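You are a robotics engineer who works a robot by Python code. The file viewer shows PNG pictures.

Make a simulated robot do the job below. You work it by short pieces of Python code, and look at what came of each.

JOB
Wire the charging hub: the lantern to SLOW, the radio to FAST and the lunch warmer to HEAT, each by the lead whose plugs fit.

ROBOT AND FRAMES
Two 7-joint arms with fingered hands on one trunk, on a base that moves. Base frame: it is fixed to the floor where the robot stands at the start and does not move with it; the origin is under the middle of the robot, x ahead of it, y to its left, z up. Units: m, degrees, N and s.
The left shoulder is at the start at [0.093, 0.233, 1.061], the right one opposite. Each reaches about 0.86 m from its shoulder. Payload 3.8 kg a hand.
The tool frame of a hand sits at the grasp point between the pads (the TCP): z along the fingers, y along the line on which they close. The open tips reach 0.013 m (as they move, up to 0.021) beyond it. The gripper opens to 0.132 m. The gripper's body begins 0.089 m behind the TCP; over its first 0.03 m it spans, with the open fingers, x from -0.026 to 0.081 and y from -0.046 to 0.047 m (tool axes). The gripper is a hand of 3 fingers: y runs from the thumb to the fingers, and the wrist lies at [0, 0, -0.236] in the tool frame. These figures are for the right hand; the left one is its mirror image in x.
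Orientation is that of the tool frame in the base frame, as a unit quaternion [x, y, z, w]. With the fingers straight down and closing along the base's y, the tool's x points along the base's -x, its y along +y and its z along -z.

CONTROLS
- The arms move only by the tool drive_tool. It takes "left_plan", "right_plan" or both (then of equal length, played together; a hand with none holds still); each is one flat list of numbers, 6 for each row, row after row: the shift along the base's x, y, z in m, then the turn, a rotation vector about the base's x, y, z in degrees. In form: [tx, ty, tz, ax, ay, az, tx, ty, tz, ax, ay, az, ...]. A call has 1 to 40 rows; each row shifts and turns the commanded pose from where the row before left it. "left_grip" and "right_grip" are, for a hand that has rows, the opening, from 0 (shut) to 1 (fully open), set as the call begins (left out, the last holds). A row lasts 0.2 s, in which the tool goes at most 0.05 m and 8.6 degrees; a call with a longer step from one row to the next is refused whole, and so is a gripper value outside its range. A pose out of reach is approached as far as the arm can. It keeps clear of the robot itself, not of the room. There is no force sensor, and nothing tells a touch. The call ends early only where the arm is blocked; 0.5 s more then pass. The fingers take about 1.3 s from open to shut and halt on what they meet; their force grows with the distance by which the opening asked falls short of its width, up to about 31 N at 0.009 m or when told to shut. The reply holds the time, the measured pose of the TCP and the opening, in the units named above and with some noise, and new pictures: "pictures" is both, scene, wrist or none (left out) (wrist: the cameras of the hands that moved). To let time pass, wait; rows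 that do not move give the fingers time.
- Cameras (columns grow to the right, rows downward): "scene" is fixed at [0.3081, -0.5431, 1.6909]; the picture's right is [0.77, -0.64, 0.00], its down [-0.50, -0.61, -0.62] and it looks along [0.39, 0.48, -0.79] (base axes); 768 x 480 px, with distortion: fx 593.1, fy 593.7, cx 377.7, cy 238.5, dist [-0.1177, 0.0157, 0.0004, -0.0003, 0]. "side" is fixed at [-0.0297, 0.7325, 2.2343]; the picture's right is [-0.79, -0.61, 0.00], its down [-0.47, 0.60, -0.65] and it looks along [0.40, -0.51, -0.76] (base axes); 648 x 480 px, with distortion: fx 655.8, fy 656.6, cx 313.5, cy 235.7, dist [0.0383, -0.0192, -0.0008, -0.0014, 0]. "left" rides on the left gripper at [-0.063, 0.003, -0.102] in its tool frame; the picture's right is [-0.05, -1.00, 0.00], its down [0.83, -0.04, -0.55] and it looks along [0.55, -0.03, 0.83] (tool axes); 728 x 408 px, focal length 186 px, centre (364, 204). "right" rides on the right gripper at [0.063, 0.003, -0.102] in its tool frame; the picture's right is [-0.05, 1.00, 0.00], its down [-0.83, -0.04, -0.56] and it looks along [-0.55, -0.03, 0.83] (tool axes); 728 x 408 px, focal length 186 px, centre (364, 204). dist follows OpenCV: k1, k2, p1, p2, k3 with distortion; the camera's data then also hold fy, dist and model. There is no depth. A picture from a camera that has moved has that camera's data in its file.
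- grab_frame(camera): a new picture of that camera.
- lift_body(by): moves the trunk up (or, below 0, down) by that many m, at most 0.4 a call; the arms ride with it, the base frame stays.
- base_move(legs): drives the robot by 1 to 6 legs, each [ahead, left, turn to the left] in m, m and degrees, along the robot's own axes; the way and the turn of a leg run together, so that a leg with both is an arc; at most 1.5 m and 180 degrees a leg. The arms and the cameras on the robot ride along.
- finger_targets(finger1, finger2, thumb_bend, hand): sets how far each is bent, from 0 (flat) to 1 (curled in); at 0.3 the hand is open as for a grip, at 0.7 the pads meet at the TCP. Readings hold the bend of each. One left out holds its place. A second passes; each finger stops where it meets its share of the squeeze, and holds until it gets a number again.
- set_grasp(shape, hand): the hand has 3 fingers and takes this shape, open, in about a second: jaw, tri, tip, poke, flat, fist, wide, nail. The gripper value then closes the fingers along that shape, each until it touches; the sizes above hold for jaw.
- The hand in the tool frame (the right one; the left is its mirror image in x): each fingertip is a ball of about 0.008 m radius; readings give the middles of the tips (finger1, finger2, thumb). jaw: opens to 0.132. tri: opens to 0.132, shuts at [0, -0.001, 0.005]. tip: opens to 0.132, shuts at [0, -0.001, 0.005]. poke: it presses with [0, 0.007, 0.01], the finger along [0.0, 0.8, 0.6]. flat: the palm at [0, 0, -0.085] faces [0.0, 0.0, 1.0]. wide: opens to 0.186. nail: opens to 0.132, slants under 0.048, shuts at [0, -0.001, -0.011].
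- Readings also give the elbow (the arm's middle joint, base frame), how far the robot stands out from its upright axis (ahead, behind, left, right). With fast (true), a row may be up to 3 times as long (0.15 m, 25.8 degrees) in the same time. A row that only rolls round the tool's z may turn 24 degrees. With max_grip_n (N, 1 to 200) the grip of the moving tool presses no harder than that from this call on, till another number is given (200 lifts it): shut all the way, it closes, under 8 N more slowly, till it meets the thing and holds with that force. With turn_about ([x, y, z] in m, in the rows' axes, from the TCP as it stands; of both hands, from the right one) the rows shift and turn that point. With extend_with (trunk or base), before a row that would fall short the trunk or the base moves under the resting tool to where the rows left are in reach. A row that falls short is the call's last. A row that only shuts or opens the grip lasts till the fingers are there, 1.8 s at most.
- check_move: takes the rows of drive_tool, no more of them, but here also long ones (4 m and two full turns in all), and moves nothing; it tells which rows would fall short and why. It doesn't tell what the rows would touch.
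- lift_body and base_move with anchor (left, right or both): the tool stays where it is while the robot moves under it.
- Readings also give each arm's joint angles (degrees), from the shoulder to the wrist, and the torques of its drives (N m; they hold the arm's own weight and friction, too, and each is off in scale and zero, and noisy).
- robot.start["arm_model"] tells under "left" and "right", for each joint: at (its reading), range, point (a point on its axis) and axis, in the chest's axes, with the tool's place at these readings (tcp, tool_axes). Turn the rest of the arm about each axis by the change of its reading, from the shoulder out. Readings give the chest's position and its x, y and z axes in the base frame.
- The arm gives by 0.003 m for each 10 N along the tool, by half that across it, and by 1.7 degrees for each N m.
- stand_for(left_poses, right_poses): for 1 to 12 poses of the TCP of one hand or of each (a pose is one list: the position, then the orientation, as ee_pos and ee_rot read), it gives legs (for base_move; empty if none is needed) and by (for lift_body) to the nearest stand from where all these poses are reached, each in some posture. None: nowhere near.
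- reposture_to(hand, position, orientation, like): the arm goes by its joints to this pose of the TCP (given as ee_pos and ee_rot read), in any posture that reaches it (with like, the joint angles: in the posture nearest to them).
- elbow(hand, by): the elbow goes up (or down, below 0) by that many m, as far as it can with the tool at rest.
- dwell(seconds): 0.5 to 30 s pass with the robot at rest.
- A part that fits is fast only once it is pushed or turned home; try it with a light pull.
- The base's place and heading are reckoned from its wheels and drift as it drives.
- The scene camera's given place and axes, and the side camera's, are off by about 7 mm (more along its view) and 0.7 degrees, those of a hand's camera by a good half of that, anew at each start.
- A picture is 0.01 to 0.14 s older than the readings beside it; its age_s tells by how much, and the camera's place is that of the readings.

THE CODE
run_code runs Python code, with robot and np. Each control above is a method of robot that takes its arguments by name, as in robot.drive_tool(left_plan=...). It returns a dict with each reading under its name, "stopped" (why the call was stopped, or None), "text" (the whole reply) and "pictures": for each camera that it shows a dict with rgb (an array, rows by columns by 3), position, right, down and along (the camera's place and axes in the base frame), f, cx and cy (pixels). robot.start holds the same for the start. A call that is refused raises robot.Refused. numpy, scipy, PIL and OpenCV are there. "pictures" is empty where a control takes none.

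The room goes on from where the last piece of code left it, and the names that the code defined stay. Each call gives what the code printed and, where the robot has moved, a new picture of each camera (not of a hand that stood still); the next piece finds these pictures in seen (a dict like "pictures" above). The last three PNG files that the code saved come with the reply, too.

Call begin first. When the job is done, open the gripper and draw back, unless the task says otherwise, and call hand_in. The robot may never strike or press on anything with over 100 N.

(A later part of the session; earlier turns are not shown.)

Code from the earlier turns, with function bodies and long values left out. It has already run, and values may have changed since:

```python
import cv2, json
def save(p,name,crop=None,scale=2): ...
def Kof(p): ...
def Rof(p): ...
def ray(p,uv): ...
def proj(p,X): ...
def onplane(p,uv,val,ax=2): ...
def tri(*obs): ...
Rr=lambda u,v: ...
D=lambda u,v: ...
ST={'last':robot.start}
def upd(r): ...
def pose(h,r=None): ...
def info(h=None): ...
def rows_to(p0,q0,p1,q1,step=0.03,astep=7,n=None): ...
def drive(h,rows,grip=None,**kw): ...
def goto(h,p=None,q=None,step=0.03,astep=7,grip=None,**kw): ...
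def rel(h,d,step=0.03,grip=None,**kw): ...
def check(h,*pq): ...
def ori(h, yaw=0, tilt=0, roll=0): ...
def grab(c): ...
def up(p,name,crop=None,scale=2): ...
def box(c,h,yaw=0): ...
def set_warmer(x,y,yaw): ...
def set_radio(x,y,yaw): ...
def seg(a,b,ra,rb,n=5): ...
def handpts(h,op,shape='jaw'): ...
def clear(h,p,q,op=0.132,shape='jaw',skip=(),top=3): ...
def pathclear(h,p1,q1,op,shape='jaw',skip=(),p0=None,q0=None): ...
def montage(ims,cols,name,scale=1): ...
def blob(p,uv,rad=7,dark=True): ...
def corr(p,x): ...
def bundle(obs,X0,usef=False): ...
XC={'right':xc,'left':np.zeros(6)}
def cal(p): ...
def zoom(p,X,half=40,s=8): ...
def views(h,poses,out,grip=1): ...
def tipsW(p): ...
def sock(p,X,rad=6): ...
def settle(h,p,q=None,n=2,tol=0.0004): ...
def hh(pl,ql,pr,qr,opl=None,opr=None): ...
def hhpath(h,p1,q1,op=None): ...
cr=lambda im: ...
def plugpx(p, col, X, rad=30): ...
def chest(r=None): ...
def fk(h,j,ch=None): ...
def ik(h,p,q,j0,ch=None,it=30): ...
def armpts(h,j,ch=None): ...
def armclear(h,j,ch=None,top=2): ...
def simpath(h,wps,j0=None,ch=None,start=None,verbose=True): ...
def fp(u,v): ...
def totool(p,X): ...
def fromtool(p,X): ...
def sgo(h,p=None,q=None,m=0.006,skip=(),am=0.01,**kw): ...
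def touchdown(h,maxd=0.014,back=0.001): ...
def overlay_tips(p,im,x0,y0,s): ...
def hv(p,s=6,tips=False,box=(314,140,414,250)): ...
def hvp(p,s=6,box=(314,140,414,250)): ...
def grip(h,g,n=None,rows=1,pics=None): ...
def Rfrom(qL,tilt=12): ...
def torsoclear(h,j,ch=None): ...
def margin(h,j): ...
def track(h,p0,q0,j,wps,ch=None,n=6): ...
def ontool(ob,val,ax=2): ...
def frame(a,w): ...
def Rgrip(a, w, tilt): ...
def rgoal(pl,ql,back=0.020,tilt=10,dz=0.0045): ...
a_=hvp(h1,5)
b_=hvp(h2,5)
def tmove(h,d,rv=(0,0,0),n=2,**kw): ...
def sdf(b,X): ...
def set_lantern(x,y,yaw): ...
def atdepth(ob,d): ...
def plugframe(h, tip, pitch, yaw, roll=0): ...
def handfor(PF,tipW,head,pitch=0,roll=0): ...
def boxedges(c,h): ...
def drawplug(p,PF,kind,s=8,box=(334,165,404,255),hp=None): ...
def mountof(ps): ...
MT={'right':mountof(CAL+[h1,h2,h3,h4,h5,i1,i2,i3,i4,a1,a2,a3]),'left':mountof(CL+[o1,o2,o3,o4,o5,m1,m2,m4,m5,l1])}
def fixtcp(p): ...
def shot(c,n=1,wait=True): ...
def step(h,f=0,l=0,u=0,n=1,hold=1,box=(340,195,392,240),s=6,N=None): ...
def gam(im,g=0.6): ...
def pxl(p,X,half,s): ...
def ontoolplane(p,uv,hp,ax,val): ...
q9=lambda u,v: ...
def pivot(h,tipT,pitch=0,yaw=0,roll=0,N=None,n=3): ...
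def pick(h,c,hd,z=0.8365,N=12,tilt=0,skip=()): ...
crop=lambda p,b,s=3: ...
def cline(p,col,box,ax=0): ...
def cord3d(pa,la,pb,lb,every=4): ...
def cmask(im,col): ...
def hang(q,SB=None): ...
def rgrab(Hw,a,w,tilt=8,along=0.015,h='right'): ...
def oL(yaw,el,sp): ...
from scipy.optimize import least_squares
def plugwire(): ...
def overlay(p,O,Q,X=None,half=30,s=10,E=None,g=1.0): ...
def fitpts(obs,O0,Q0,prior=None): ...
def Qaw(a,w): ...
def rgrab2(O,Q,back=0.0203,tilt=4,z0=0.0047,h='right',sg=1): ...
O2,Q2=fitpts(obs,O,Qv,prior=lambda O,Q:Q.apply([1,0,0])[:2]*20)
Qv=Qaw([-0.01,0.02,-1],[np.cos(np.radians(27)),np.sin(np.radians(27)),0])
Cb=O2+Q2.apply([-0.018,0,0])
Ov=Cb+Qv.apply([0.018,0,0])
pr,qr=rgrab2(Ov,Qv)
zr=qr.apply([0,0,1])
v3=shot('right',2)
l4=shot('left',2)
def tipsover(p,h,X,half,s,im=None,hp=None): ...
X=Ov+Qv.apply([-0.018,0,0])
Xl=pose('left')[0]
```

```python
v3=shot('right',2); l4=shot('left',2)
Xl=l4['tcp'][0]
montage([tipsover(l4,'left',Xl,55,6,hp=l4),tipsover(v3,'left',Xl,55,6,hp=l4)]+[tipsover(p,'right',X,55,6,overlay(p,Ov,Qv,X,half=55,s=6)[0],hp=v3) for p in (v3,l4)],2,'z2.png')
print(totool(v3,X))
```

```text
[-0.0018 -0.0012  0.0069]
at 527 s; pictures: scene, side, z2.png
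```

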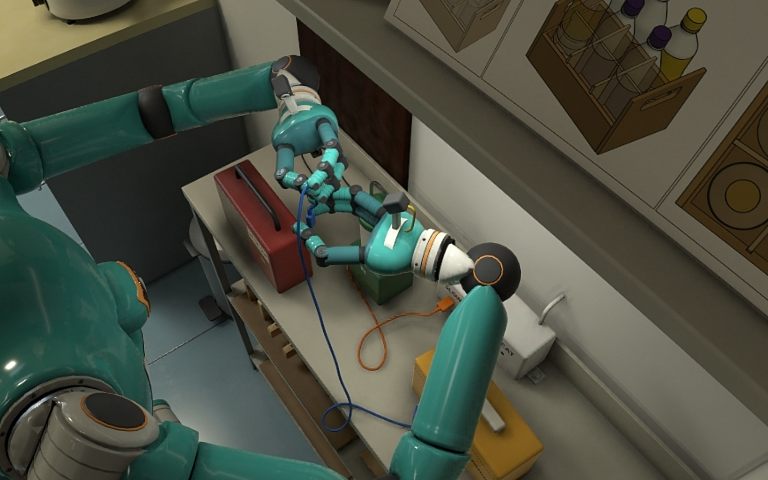

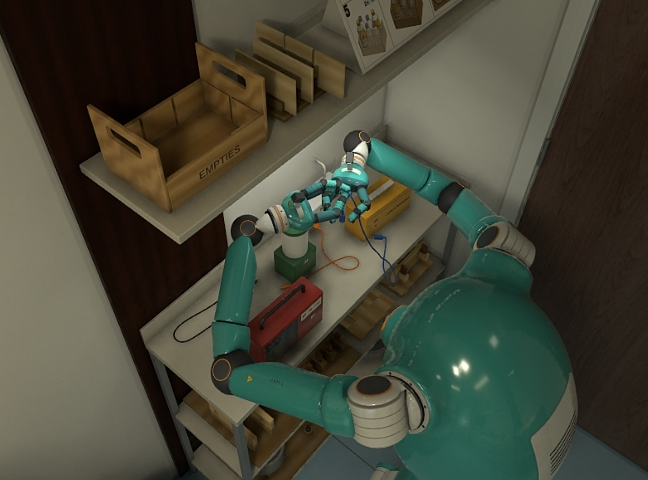

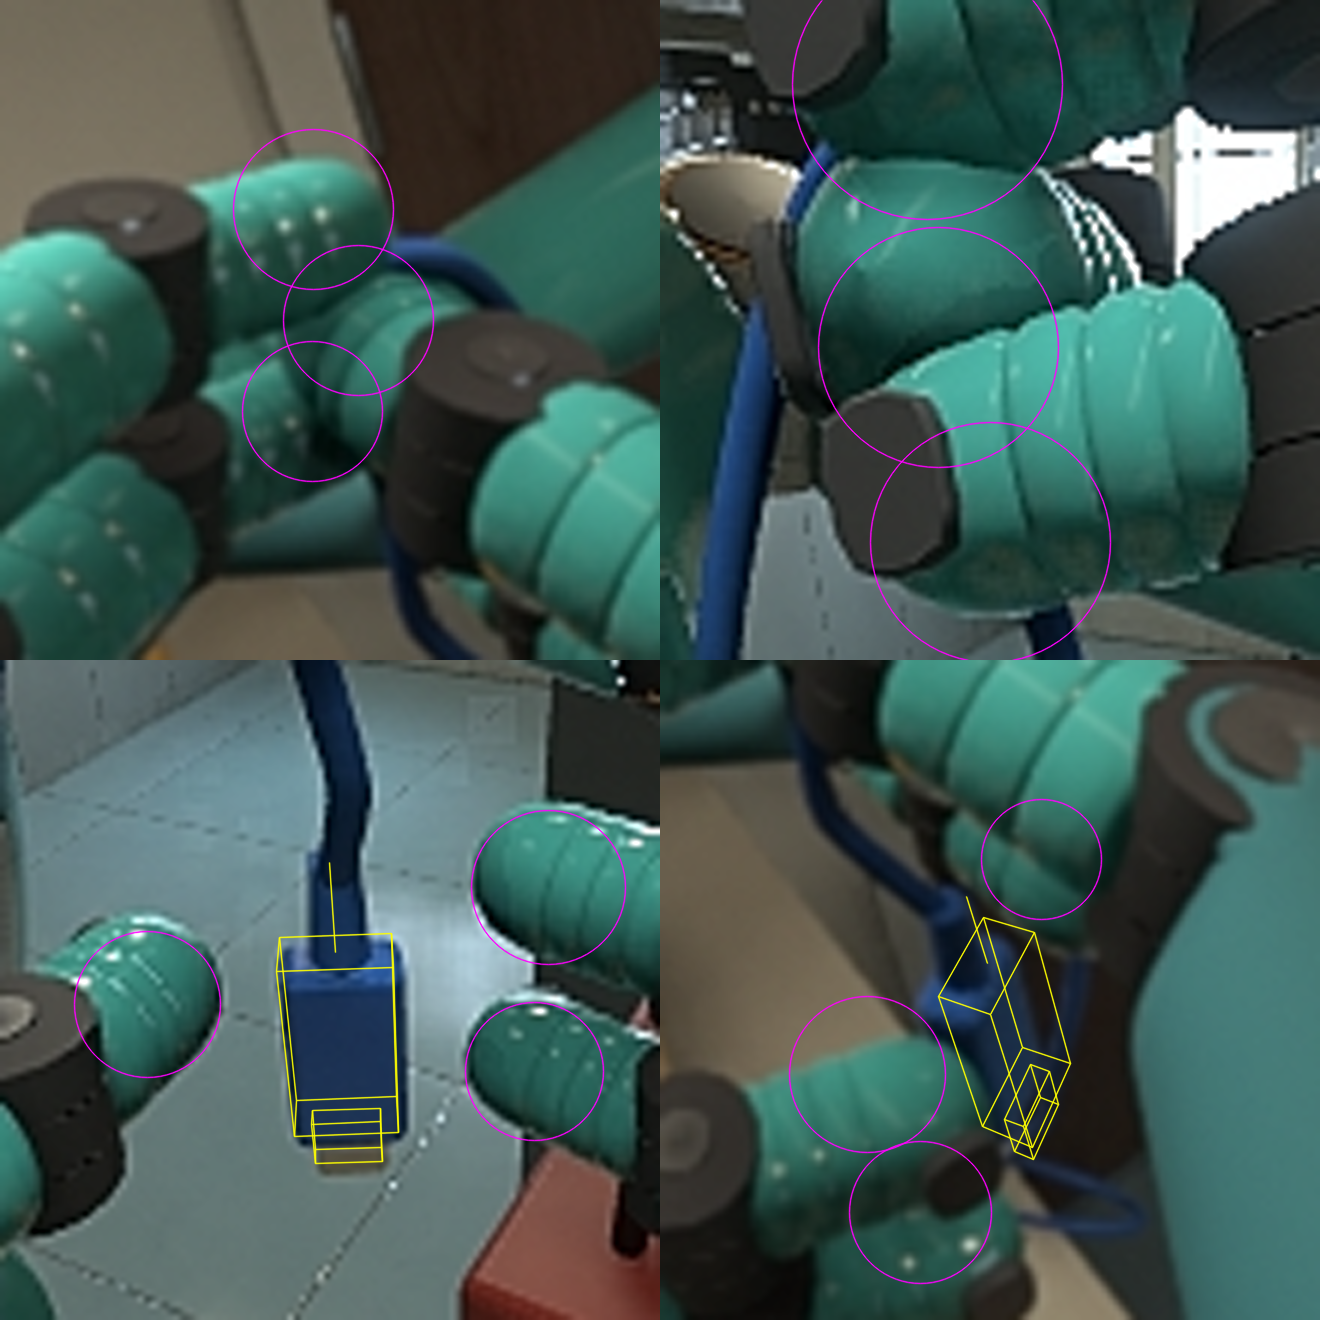

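```python
mr=zoom(v3,X,55,6)[1]; ml=zoom(l4,X,55,6)[1]
def register(p,hp,obs):
    # shift camera p so that tool points of hand picture hp project onto the observed pixels
    p=dict(cal(p)); p.pop('raw',None); o=np.array(p['position'])
    def res(x):
        q=dict(p); q['position']=o+x
        return np.r_[np.concatenate([(proj(q,fromtool(hp,T))[0]-np.array(uv))*w for uv,T,w in obs]),x*100]
    s=least_squares(res,np.zeros(3),x_scale=0.001); print('shift',s.x,'res',s.fun.round(1)); p['position']=o+s.x; return p
T=ST['last']['right_fingertips']; print(T)
lc=register(l4,v3,[(ml(915,1113)[1],[0.012,0.0211,0.005],1),(ml(953,1255)[1],[-0.012,0.0211,0.005],0.5),(ml(1065,888)[1],[0,-0.022,0.0042],0.3)])
for a,b in [((338,868),(950,912)),((340,962),(970,975))]:
    P,e=tri(mr(*a),(lc,ml(*b)[1])); print(totool(v3,P),e)
for z in (0.003,0.005,0.007): print(z,ontool(mr(340,962),z),ontool(mr(352,1142),z-0.0033))
print('width',np.linalg.norm(ontool(mr(283,993),0.002)-ontool(mr(407,990),0.002)))
```

```text
[[0.0118, 0.0211, 0.0045], [-0.0124, 0.0211, 0.0058], [-0.0001, -0.022, 0.0042]]
shift [ 0.0013 -0.0052  0.0018] res [-0.2  0.3 -0.  -0.7  0.7 -0.2  0.1 -0.5  0.2]
[ 0.017   0.0001 -0.0001] [[0.5, 0.3], [0.2, -0.5]]
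[ 0.0062 -0.0003  0.0004] [[0.5, 0.2], [0.2, -0.4]]
0.003 [ 0.0048 -0.0006  0.003 ] [-0.017  -0.0003 -0.0003]
0.005 [ 0.0037 -0.0007  0.005 ] [-0.0186 -0.0003  0.0017]
0.007 [ 0.0025 -0.0007  0.007 ] [-0.0203 -0.0004  0.0037]
width 0.0131939701608114
at 527 s; pictures: none, as the robot has not moved
```

```python
tmove('right',(-0.032,0,0),n=4); v4=shot('right',3)
tmove('right',(0.032,0,0),n=4); v5=shot('right',3)
montage([zoom(p,X,27,16)[0] for p in (v4,v5)],2,'z3.png')
print(totool(v5,v4['tcp'][0]),(v5['tcp'][1].inv()*v4['tcp'][1]).as_rotvec(degrees=True))
```

```text
[-0.0298  0.0012 -0.0005] [ 0.0436 -0.0392  0.0382]
at 530 s; pictures: scene, side, z3.png
```

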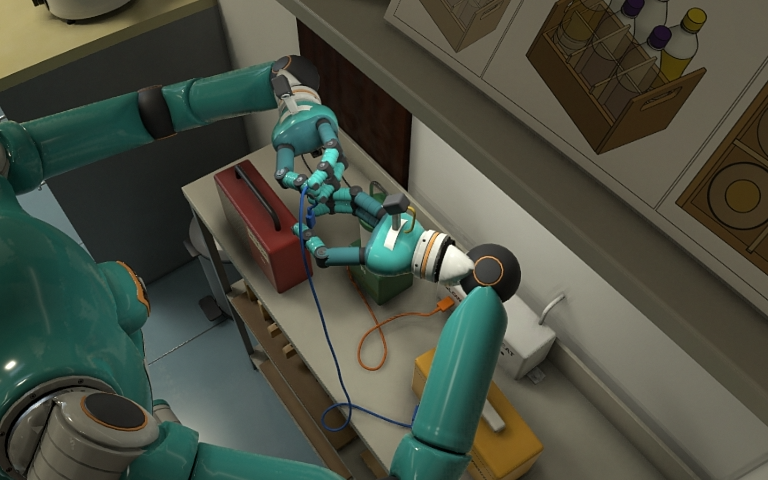

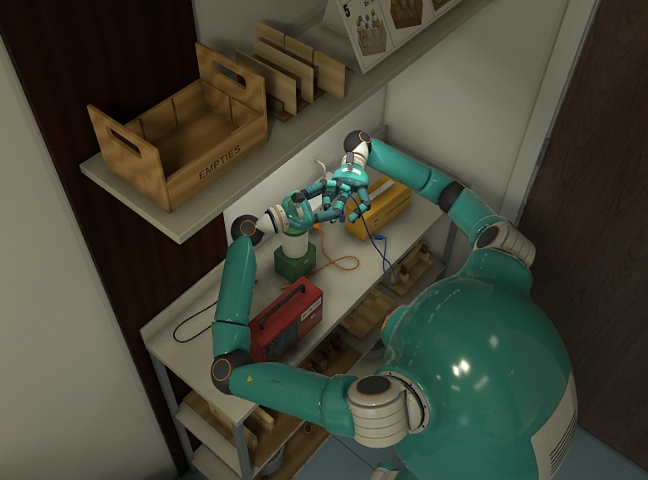

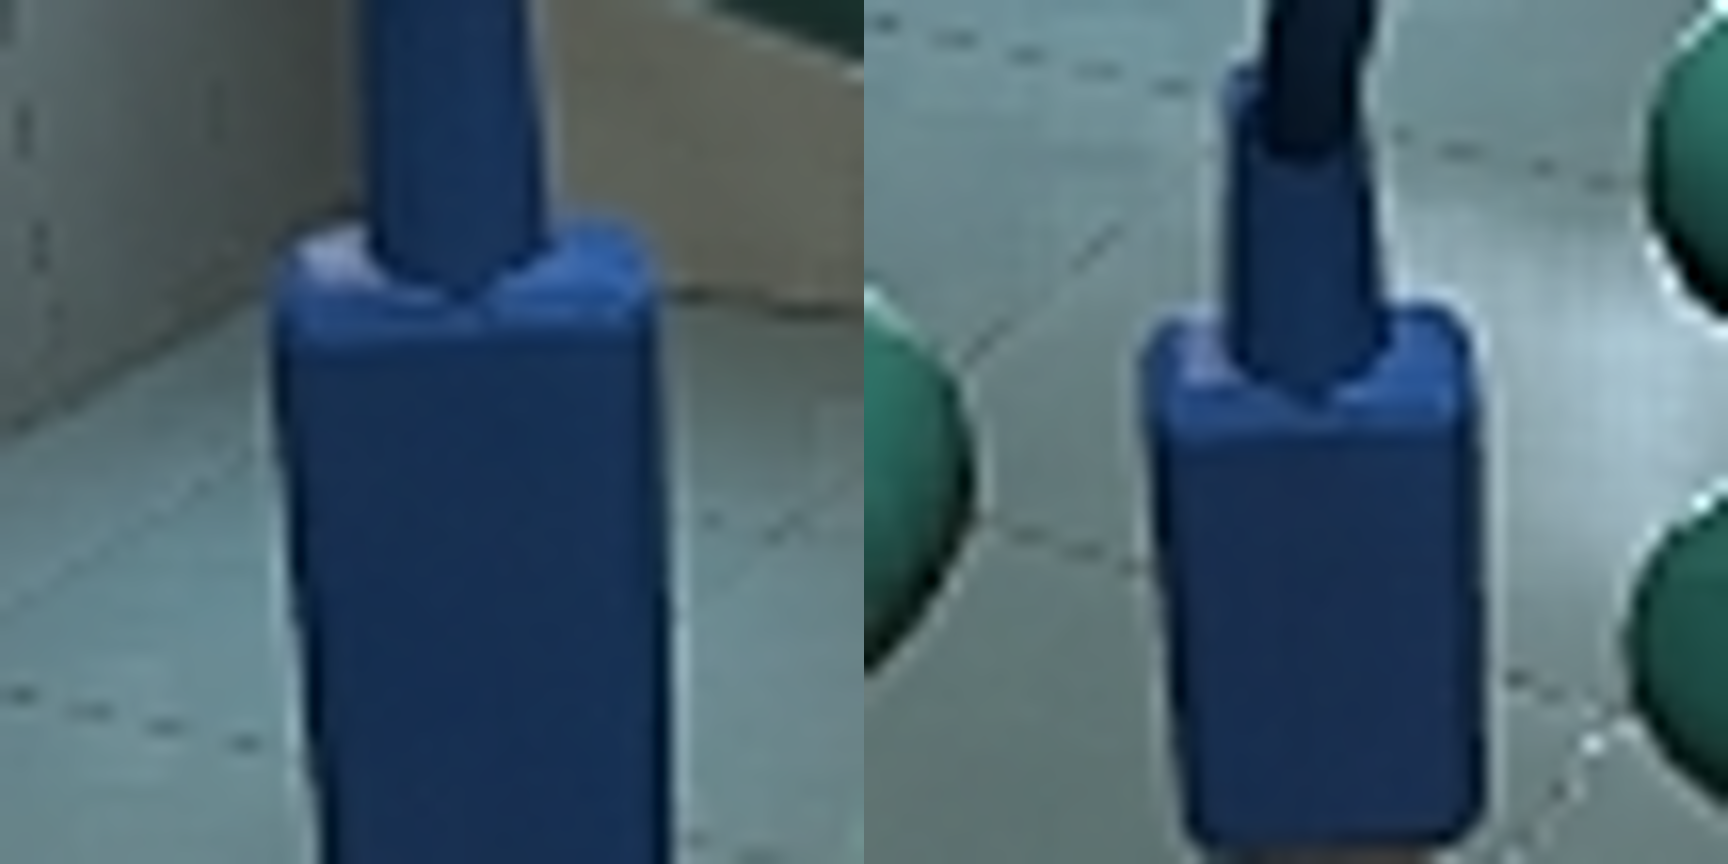

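```python
m4=zoom(v4,X,27,16)[1]; m5=zoom(v5,X,27,16)[1]
for a,b in [((466,338),(1310,438)),((462,298),(1310,406)),((598,220),(1425,305)),((462,262),(1308,355))]:
    P,e=tri(m4(*a),m5(*b)); print(totool(v5,P),e)
for z in (0.001,0.003,0.005): print('width at',z,np.linalg.norm(ontool(m5(1146,440),z-.002)-ontool(m5(1480,430),z-.002)))
l5=shot('left',3)
montage([zoom(l5,X,45,12)[0]],1,'z4.png')
```

```text
[ 0.0074  0.0005 -0.005 ] [[-0.6, 0.0], [0.5, -0.0]]
[ 0.0085  0.0005 -0.0046] [[-0.5, 0.0], [0.4, -0.0]]
[0.0092 0.0049 0.0016] [[-0.4, 0.0], [0.4, -0.0]]
[ 0.0087  0.0004 -0.0011] [[-0.5, 0.0], [0.4, -0.0]]
width at 0.001 0.012838148970412737
width at 0.003 0.013099872495277078
width at 0.005 0.013361596020141418
at 531 s; pictures: scene, side, z4.png
```

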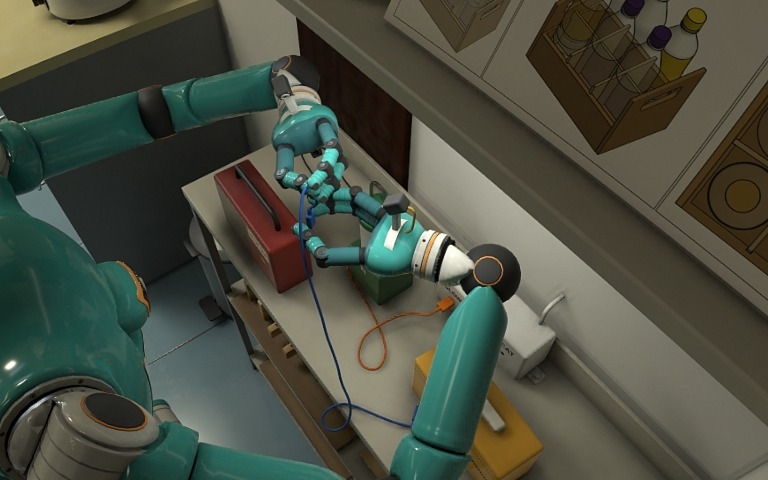

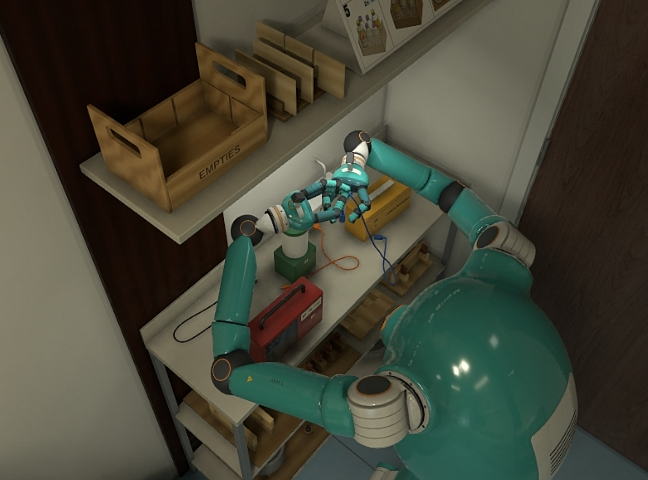

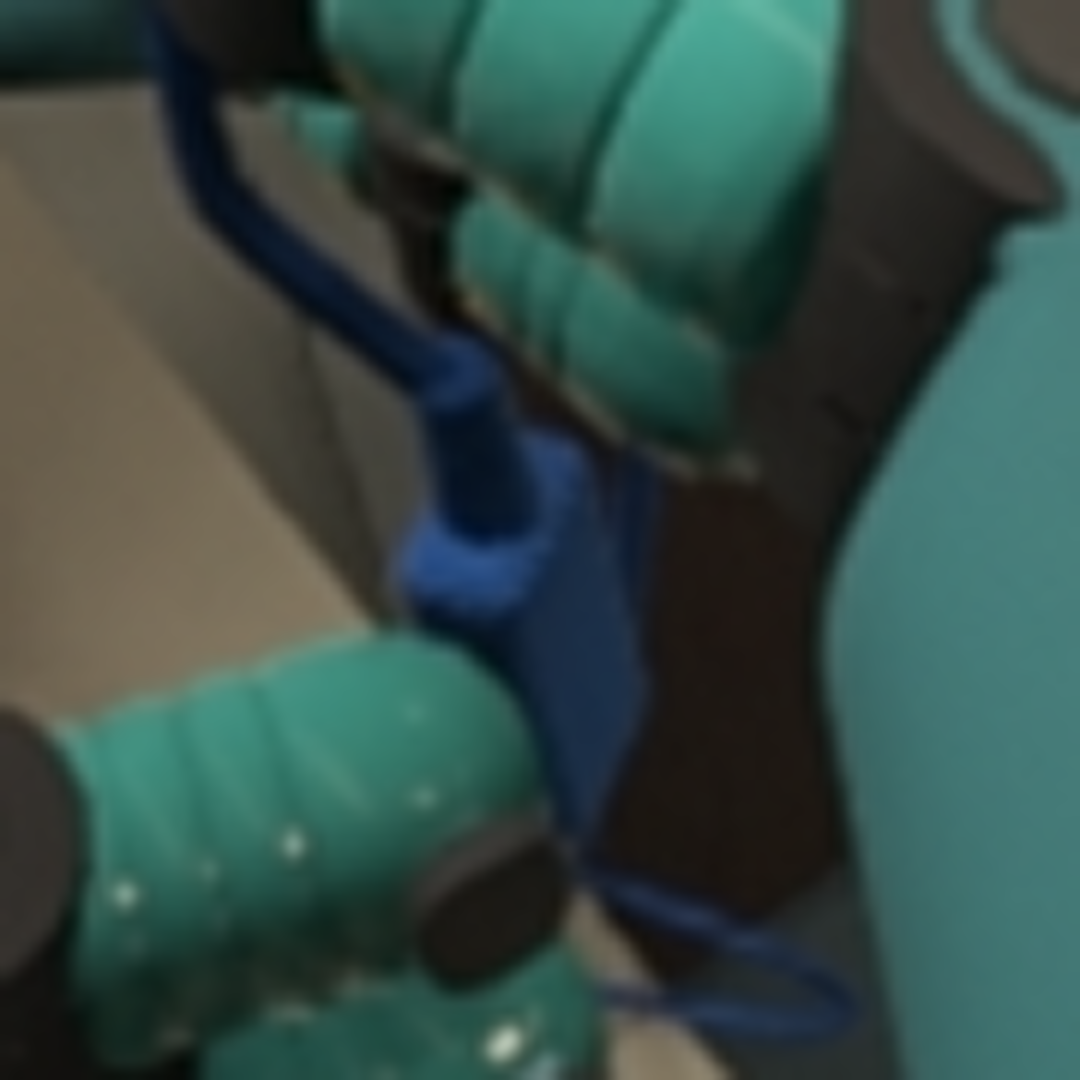

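```python
BKW=fromtool(v5,[0.0083,0.0004,-0.0004])   # back-face centre in the right arm's frame
def tserv(h,XW,XT,n=4,tol=0.0004):
    # shift hand h until world point XW (in its camera frame) is at tool point XT
    for i in range(n):
        p=shot(h,1); d=np.array(XW)-fromtool(p,XT)
        if np.linalg.norm(d)<tol: break
        k=max(1,int(np.ceil(np.linalg.norm(d)/0.01))); drive(h,[list(d/k)+[0,0,0]]*k+[[0]*6])
    p=shot(h,2); print('at',totool(p,XW)); return p
v6=tserv('right',BKW,[0.0037,0.0003,0.0045]); l6=shot('left',3)
def mark(im,p,Xs,X,half,s,col=(255,255,0)):
    p=cal(p); uv0=proj(p,X)[0].astype(int)-half; im=im.copy()
    for Y in Xs:
        uv=((proj(p,Y)[0]-uv0+.5)*s-.5).round().astype(int); cv2.drawMarker(im,tuple(map(int,uv)),col,cv2.MARKER_CROSS,14,1)
    return im
montage([tipsover(v6,'right',X,45,10,mark(zoom(v6,X,45,10)[0],v6,[BKW],X,45,10),hp=v6),zoom(l6,X,45,10)[0]],2,'z5.png')
```

```text
at [0.0038 0.0001 0.0045]
at 533 s; pictures: scene, right, side, z5.png
```

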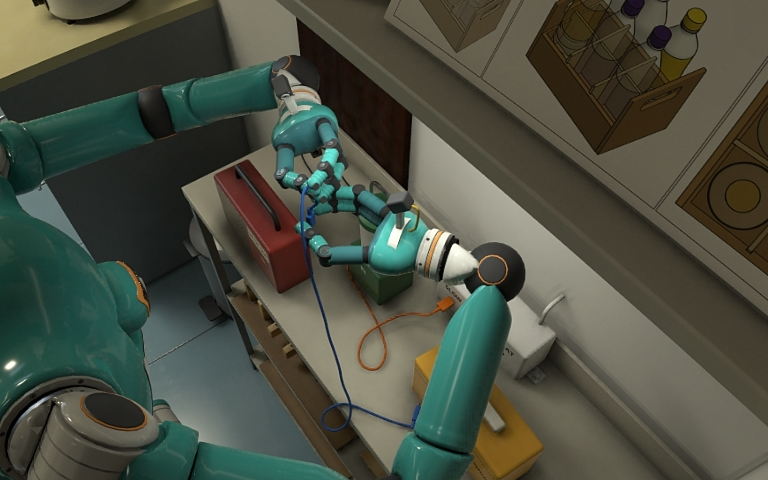

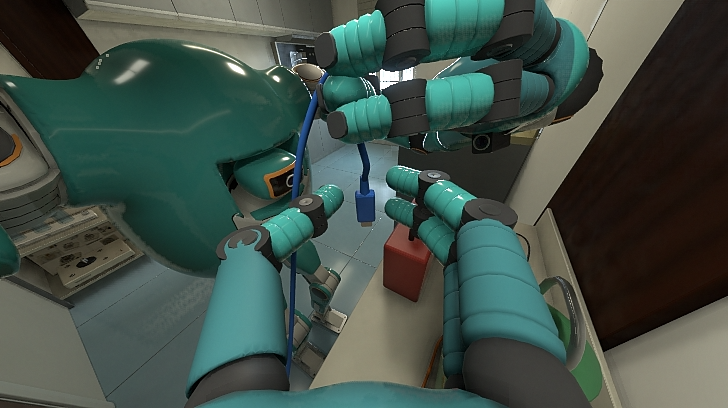

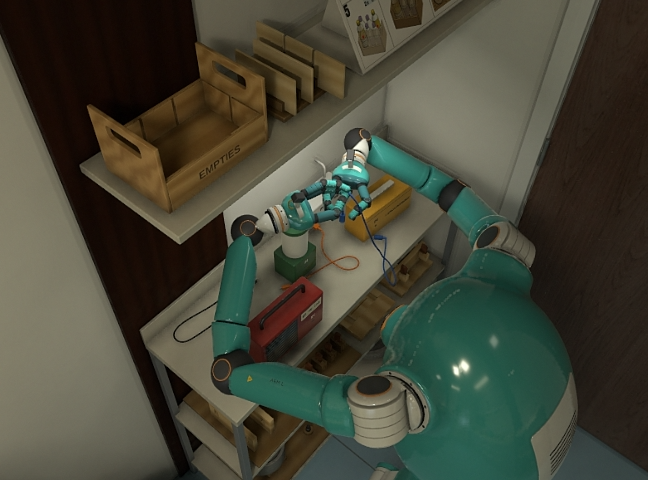

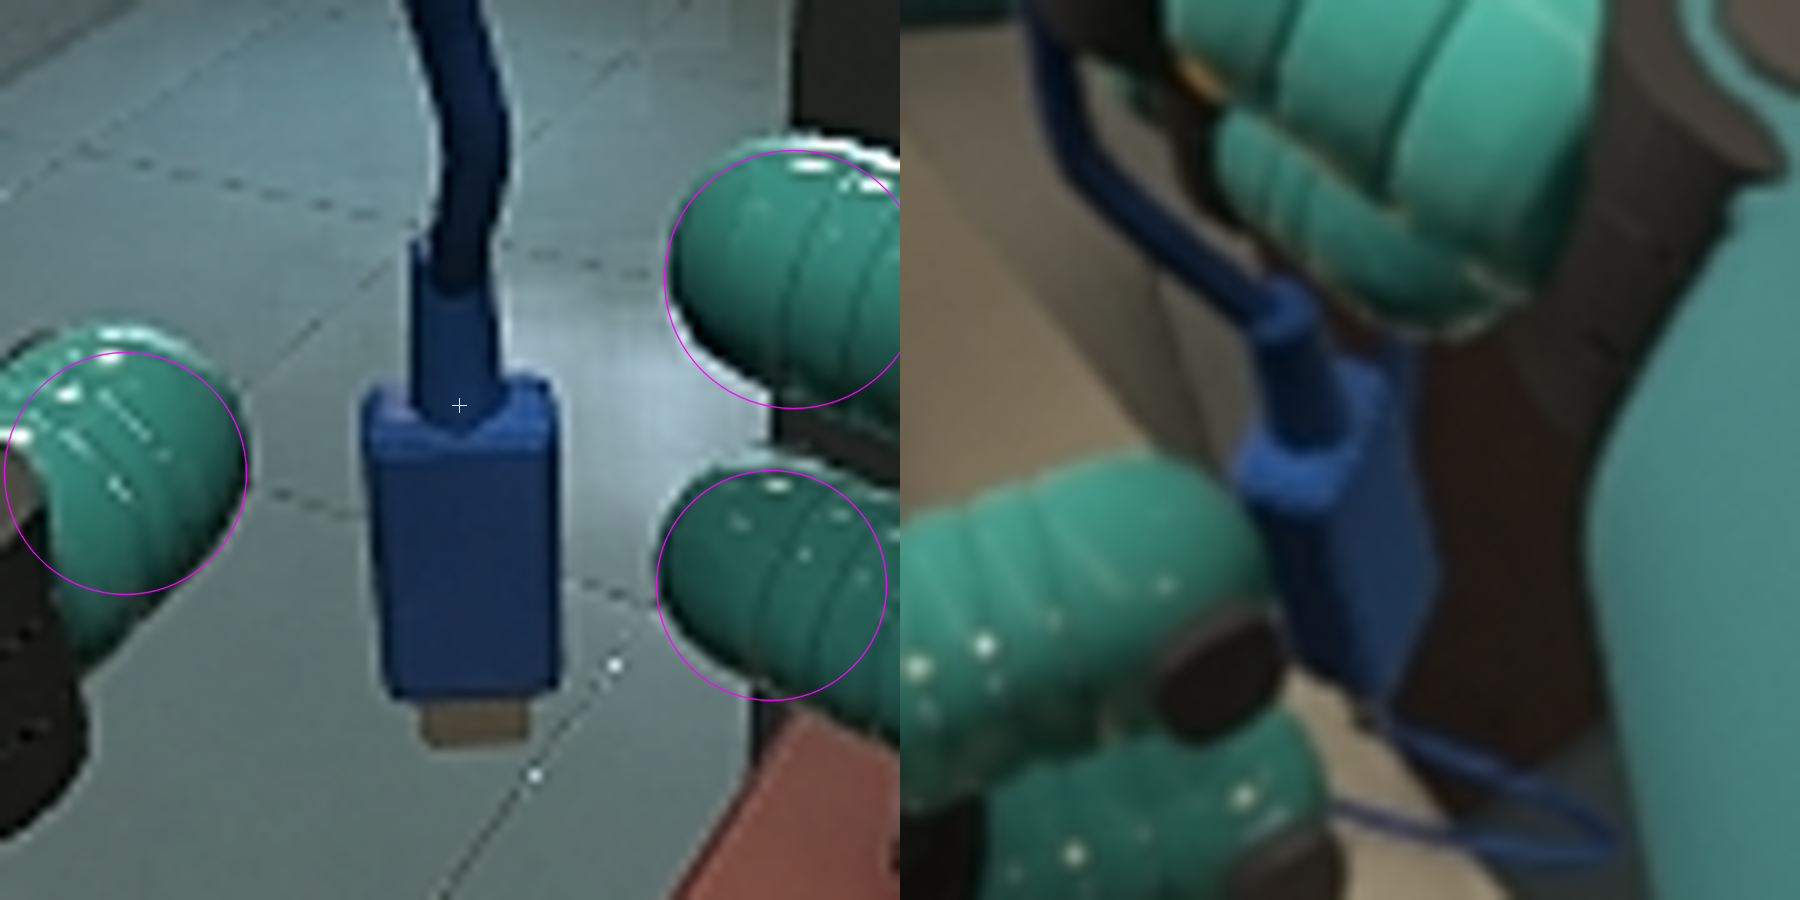

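```python
grip('right',0.135,6)
va=shot('right',1)
grip('right',0,6)
vb=shot('right',2); lb_=shot('left',2)
grip('right',0,15)
v7=shot('right',2); l7=shot('left',2)
montage([zoom(p,X,35,8)[0] for p in (va,vb,v7,l6,lb_,l7)],3,'z6.png')
```

```text
grip 0.0172 [[0.0119, 0.0161, 0.005], [-0.0116, 0.0175, 0.006], [0.0003, -0.0178, 0.0046]] [0.65, 0.64, 0.65]
grip 0.0038 [[0.0121, 0.0104, 0.0043], [-0.0118, 0.0108, 0.0061], [-0.0007, -0.013, 0.0052]] [0.68, 0.68, 0.69]
grip 0.0034 [[0.0122, 0.0101, 0.005], [-0.0118, 0.0108, 0.0061], [0.0002, -0.0126, 0.0037]] [0.69, 0.68, 0.69]
at 541 s; pictures: scene, right, side, z6.png
```

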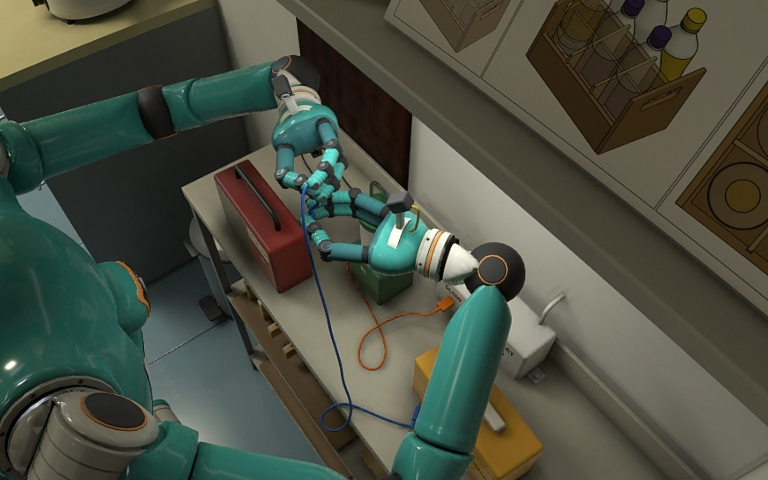

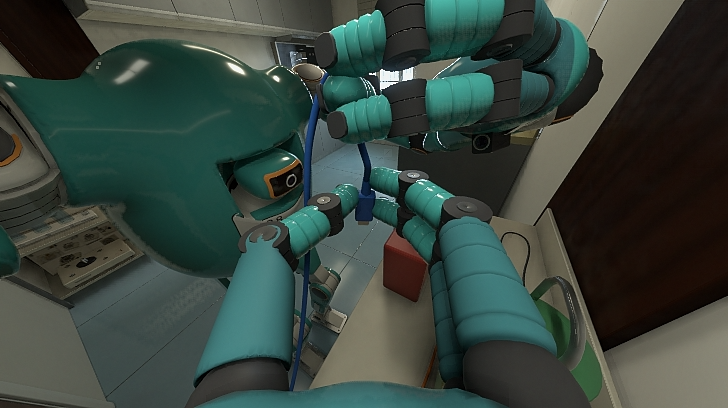

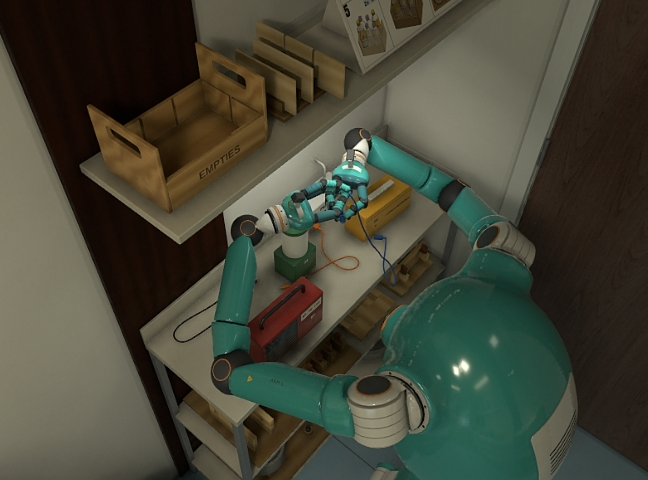

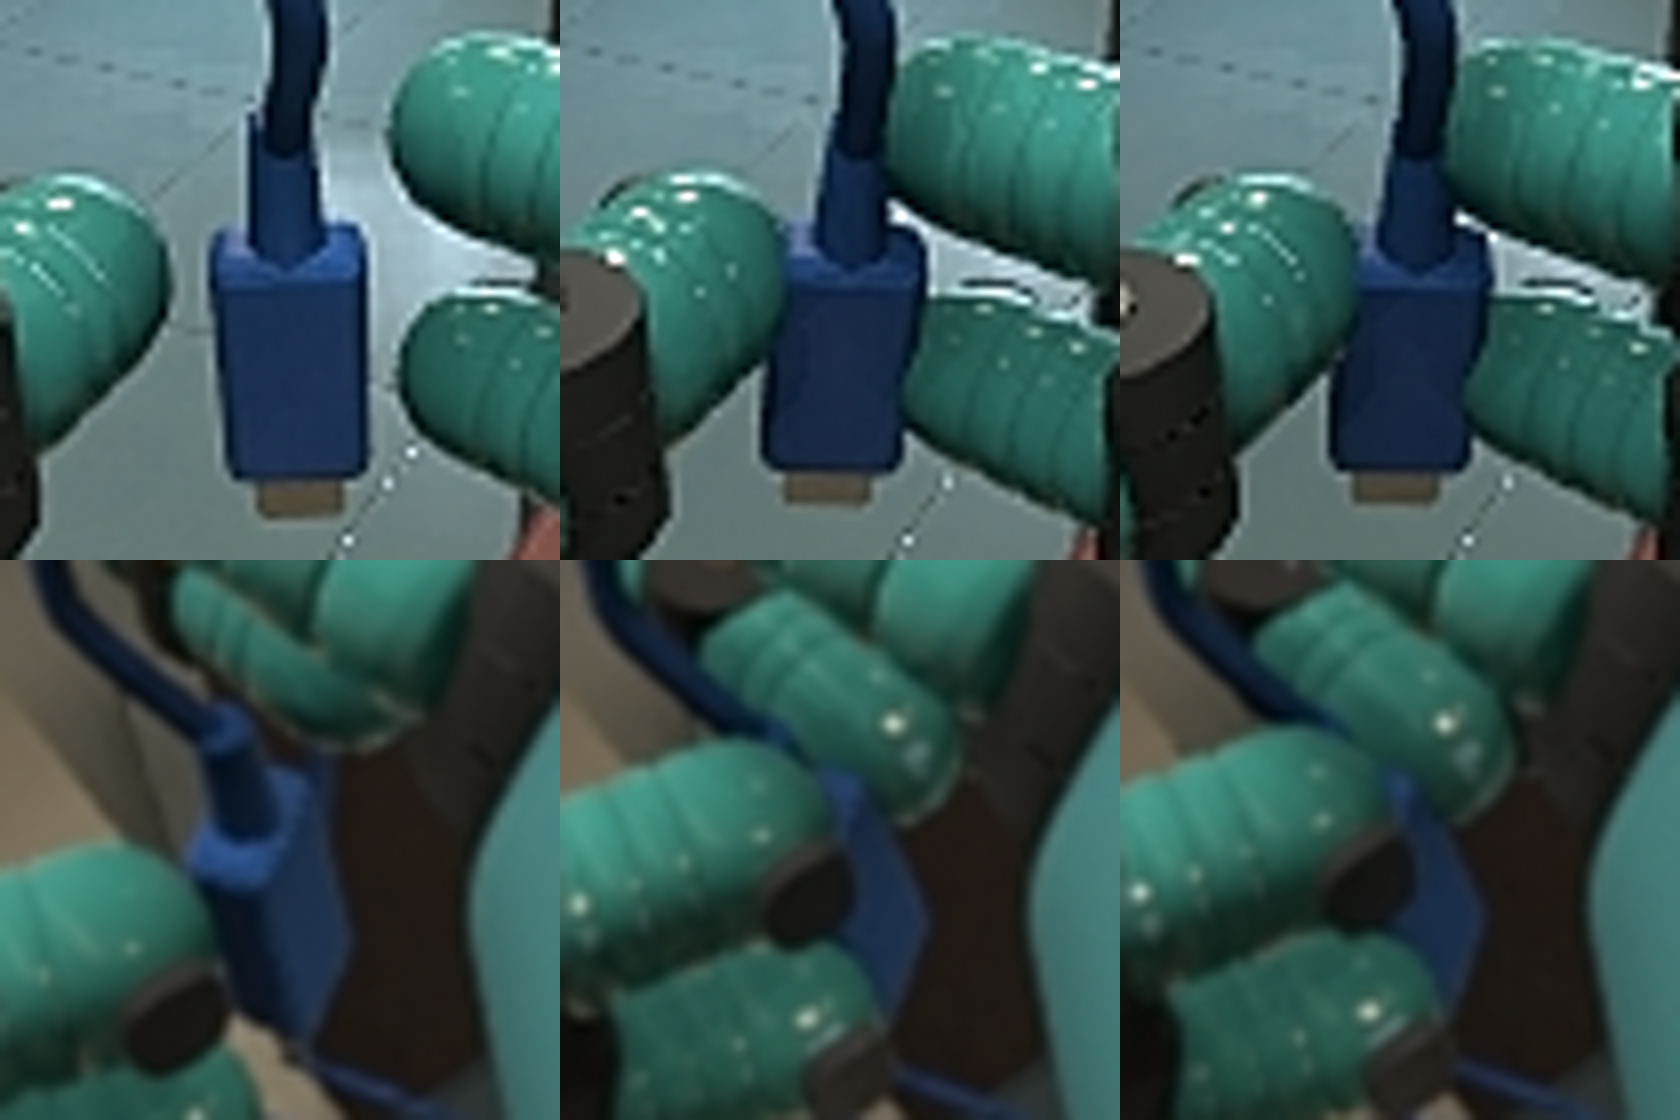

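```python
pr,qr=pose('right'); zr=qr.apply([0,0,1])
tgt=pr-0.035*zr+[0,0,0.018]
print(hh(*pose('left'),tgt,qr))
sgo('right',tgt,qr,step=0.008)
a_=shot('right',1)
grip('left',0.3)
tmove('left',(0,0,-0.05),n=4)
b_=shot('right',2); l8=shot('left',2)
save(np.hstack([a_['rgb'][:,200:530],b_['rgb'][:,200:530],l8['rgb'][:,200:530]]),'z7.png')
```

```text
0.0046769013975362095
Traceback (most recent call last):
  File "code131", line 5, in <module>
    sgo('right',tgt,qr,step=0.008)
    ~~~^^^^^^^^^^^^^^^^^^^^^^^^^^^
  File "code38", line 9, in sgo
    if d<m and 'hand' not in skip: raise Exception('too close to other hand %.4f'%d)
                                   ^^^^^^^^^^^^^^^^^^^^^^^^^^^^^^^^^^^^^^^^^^^^^^^^^
Exception: too close to other hand 0.0047
at 541 s; pictures: none, as the robot has not moved
```

```python
tgt=pr-0.025*zr+[0,0,0.009]
print(hh(*pose('left'),tgt,qr))
sgo('right',tgt,qr,step=0.008)
a_=shot('right',1)
grip('left',0.3)
tmove('left',(0,0,-0.05),n=4)
b_=shot('right',2); l8=shot('left',2)
save(np.hstack([a_['rgb'][:,200:530],b_['rgb'][:,200:530],l8['rgb'][:,200:530]]),'z7.png')
```

```text
0.011917831689525437
goto err right [0.0018 0.0013 0.0023] 0.13843433629137436
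grip 0.041 [[-0.0119, 0.0276, 0.0051], [0.0121, 0.0281, 0.0046], [0.0, -0.029, 0.0036]] [0.58, 0.58, 0.57]
at 547 s; pictures: scene, right, left, side, z7.png
```

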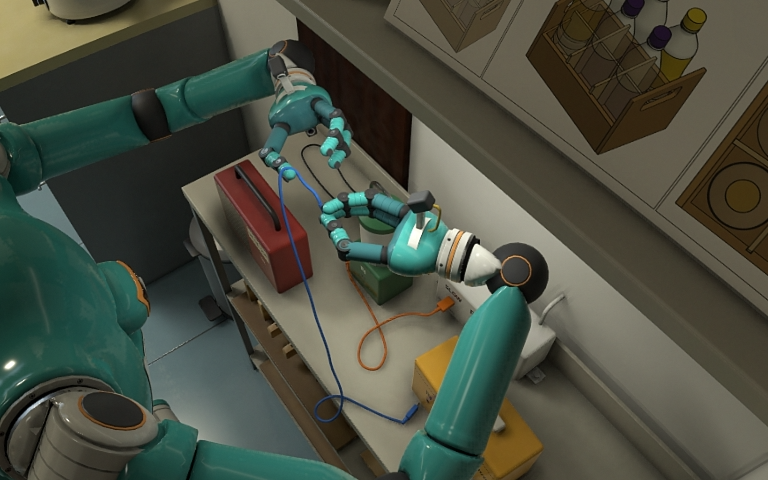

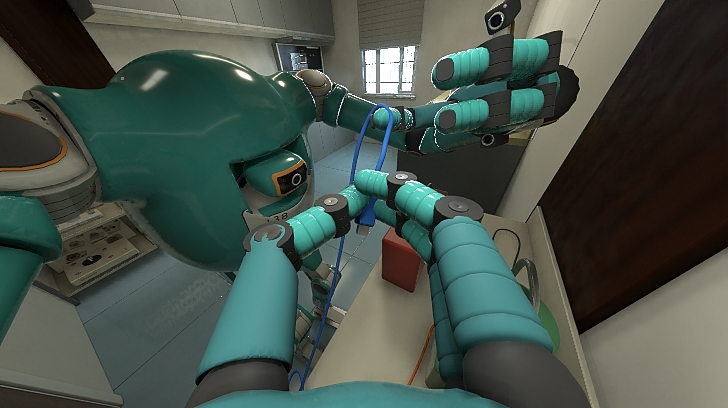

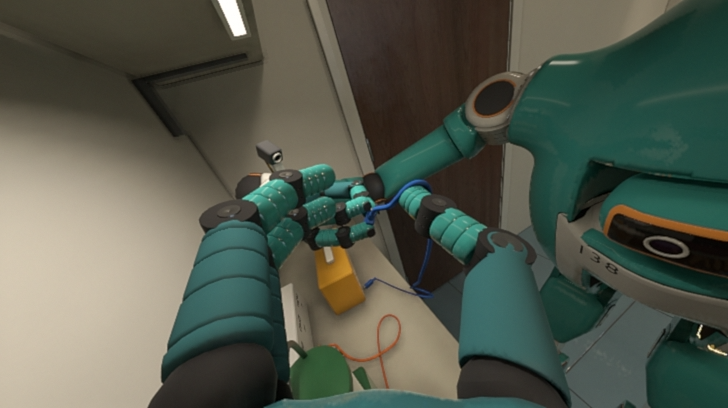

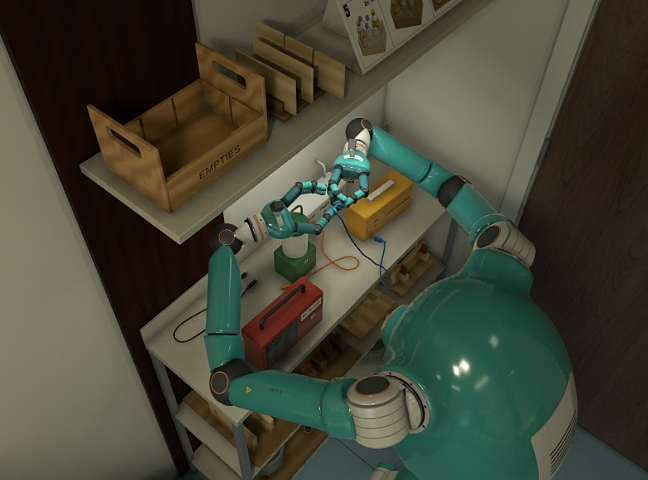

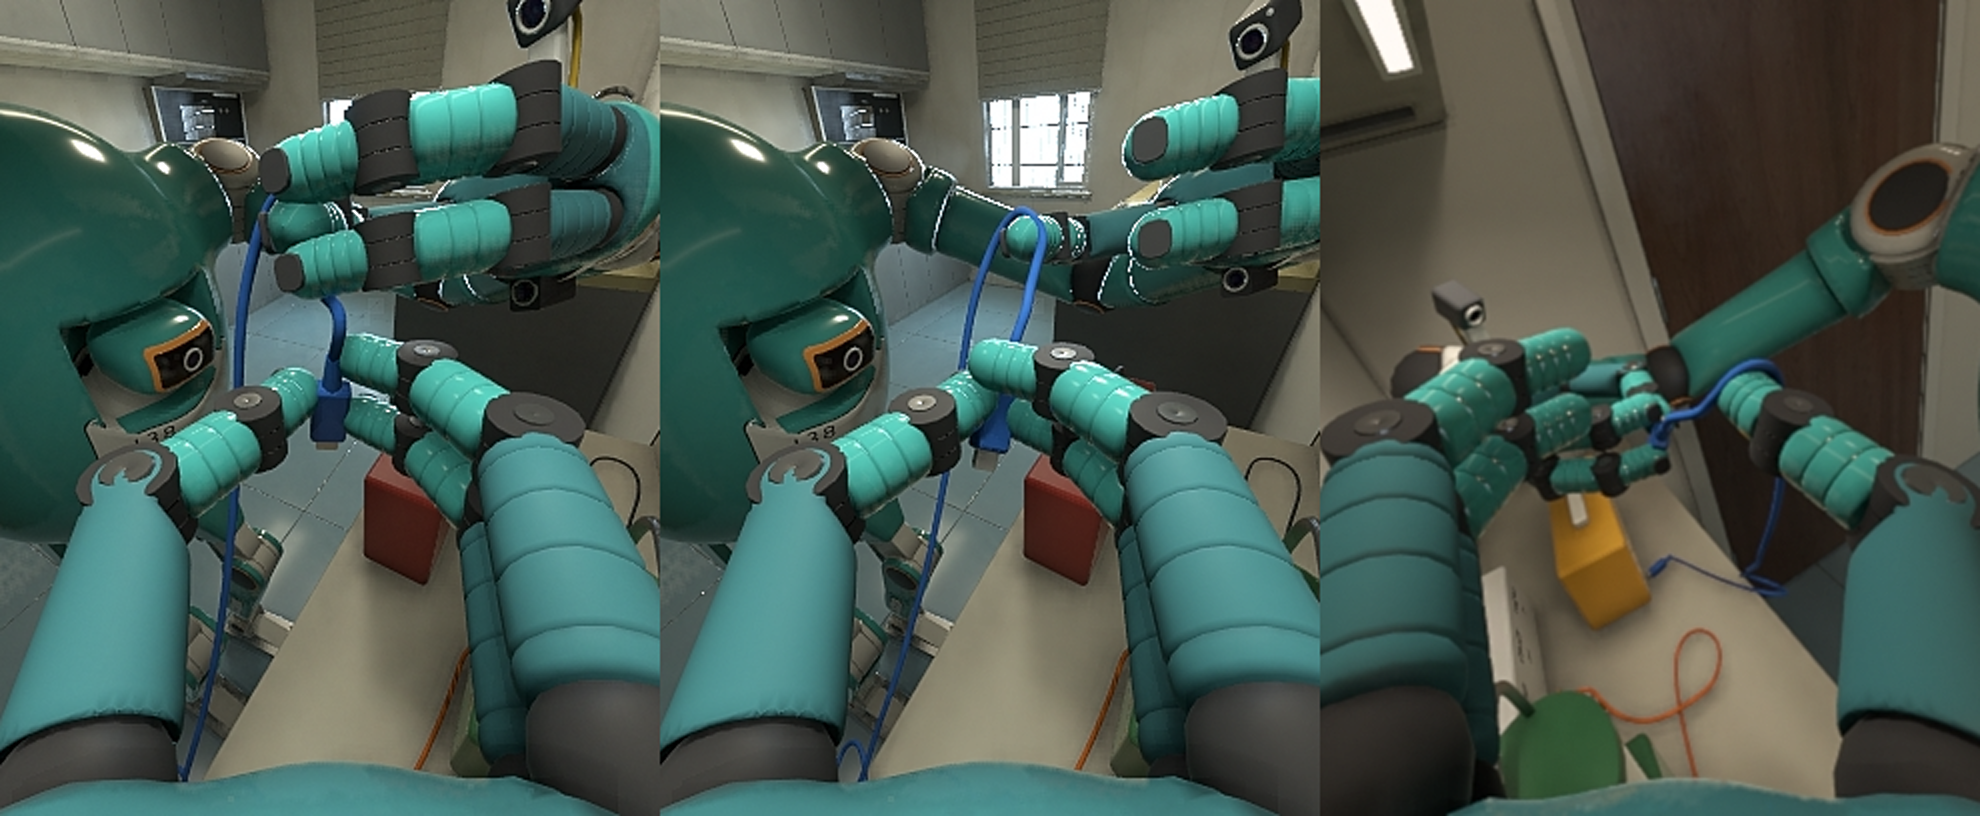

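```python
pr,qr=pose('right'); pl,ql=pose('left')
Hn=pr+qr.apply([0.014,0.003,0.012]); print(ql.inv().apply(Hn-pl), ST['last']['right_fingertips'])
tgt=Hn-ql.apply([0.056,-0.028,0.002]); print(tgt-pl,hh(tgt,ql,pr,qr))
sgo('left',tgt,ql,step=0.01)
b_=shot('right',2); l8=shot('left',2)
montage([hv(b_,4,False,(290,60,480,250)),hv(l8,4,False,(290,130,480,320))],2,'z8.png')
```

```text
[ 0.0322 -0.0031  0.0439] [[0.0111, 0.0015, 0.0028], [-0.0118, 0.0108, 0.0061], [0.0001, -0.0062, 0.0016]]
[-0.0045 -0.0418  0.0342] 0.04268251681323738
at 550 s; pictures: scene, right, left, side, z8.png
```

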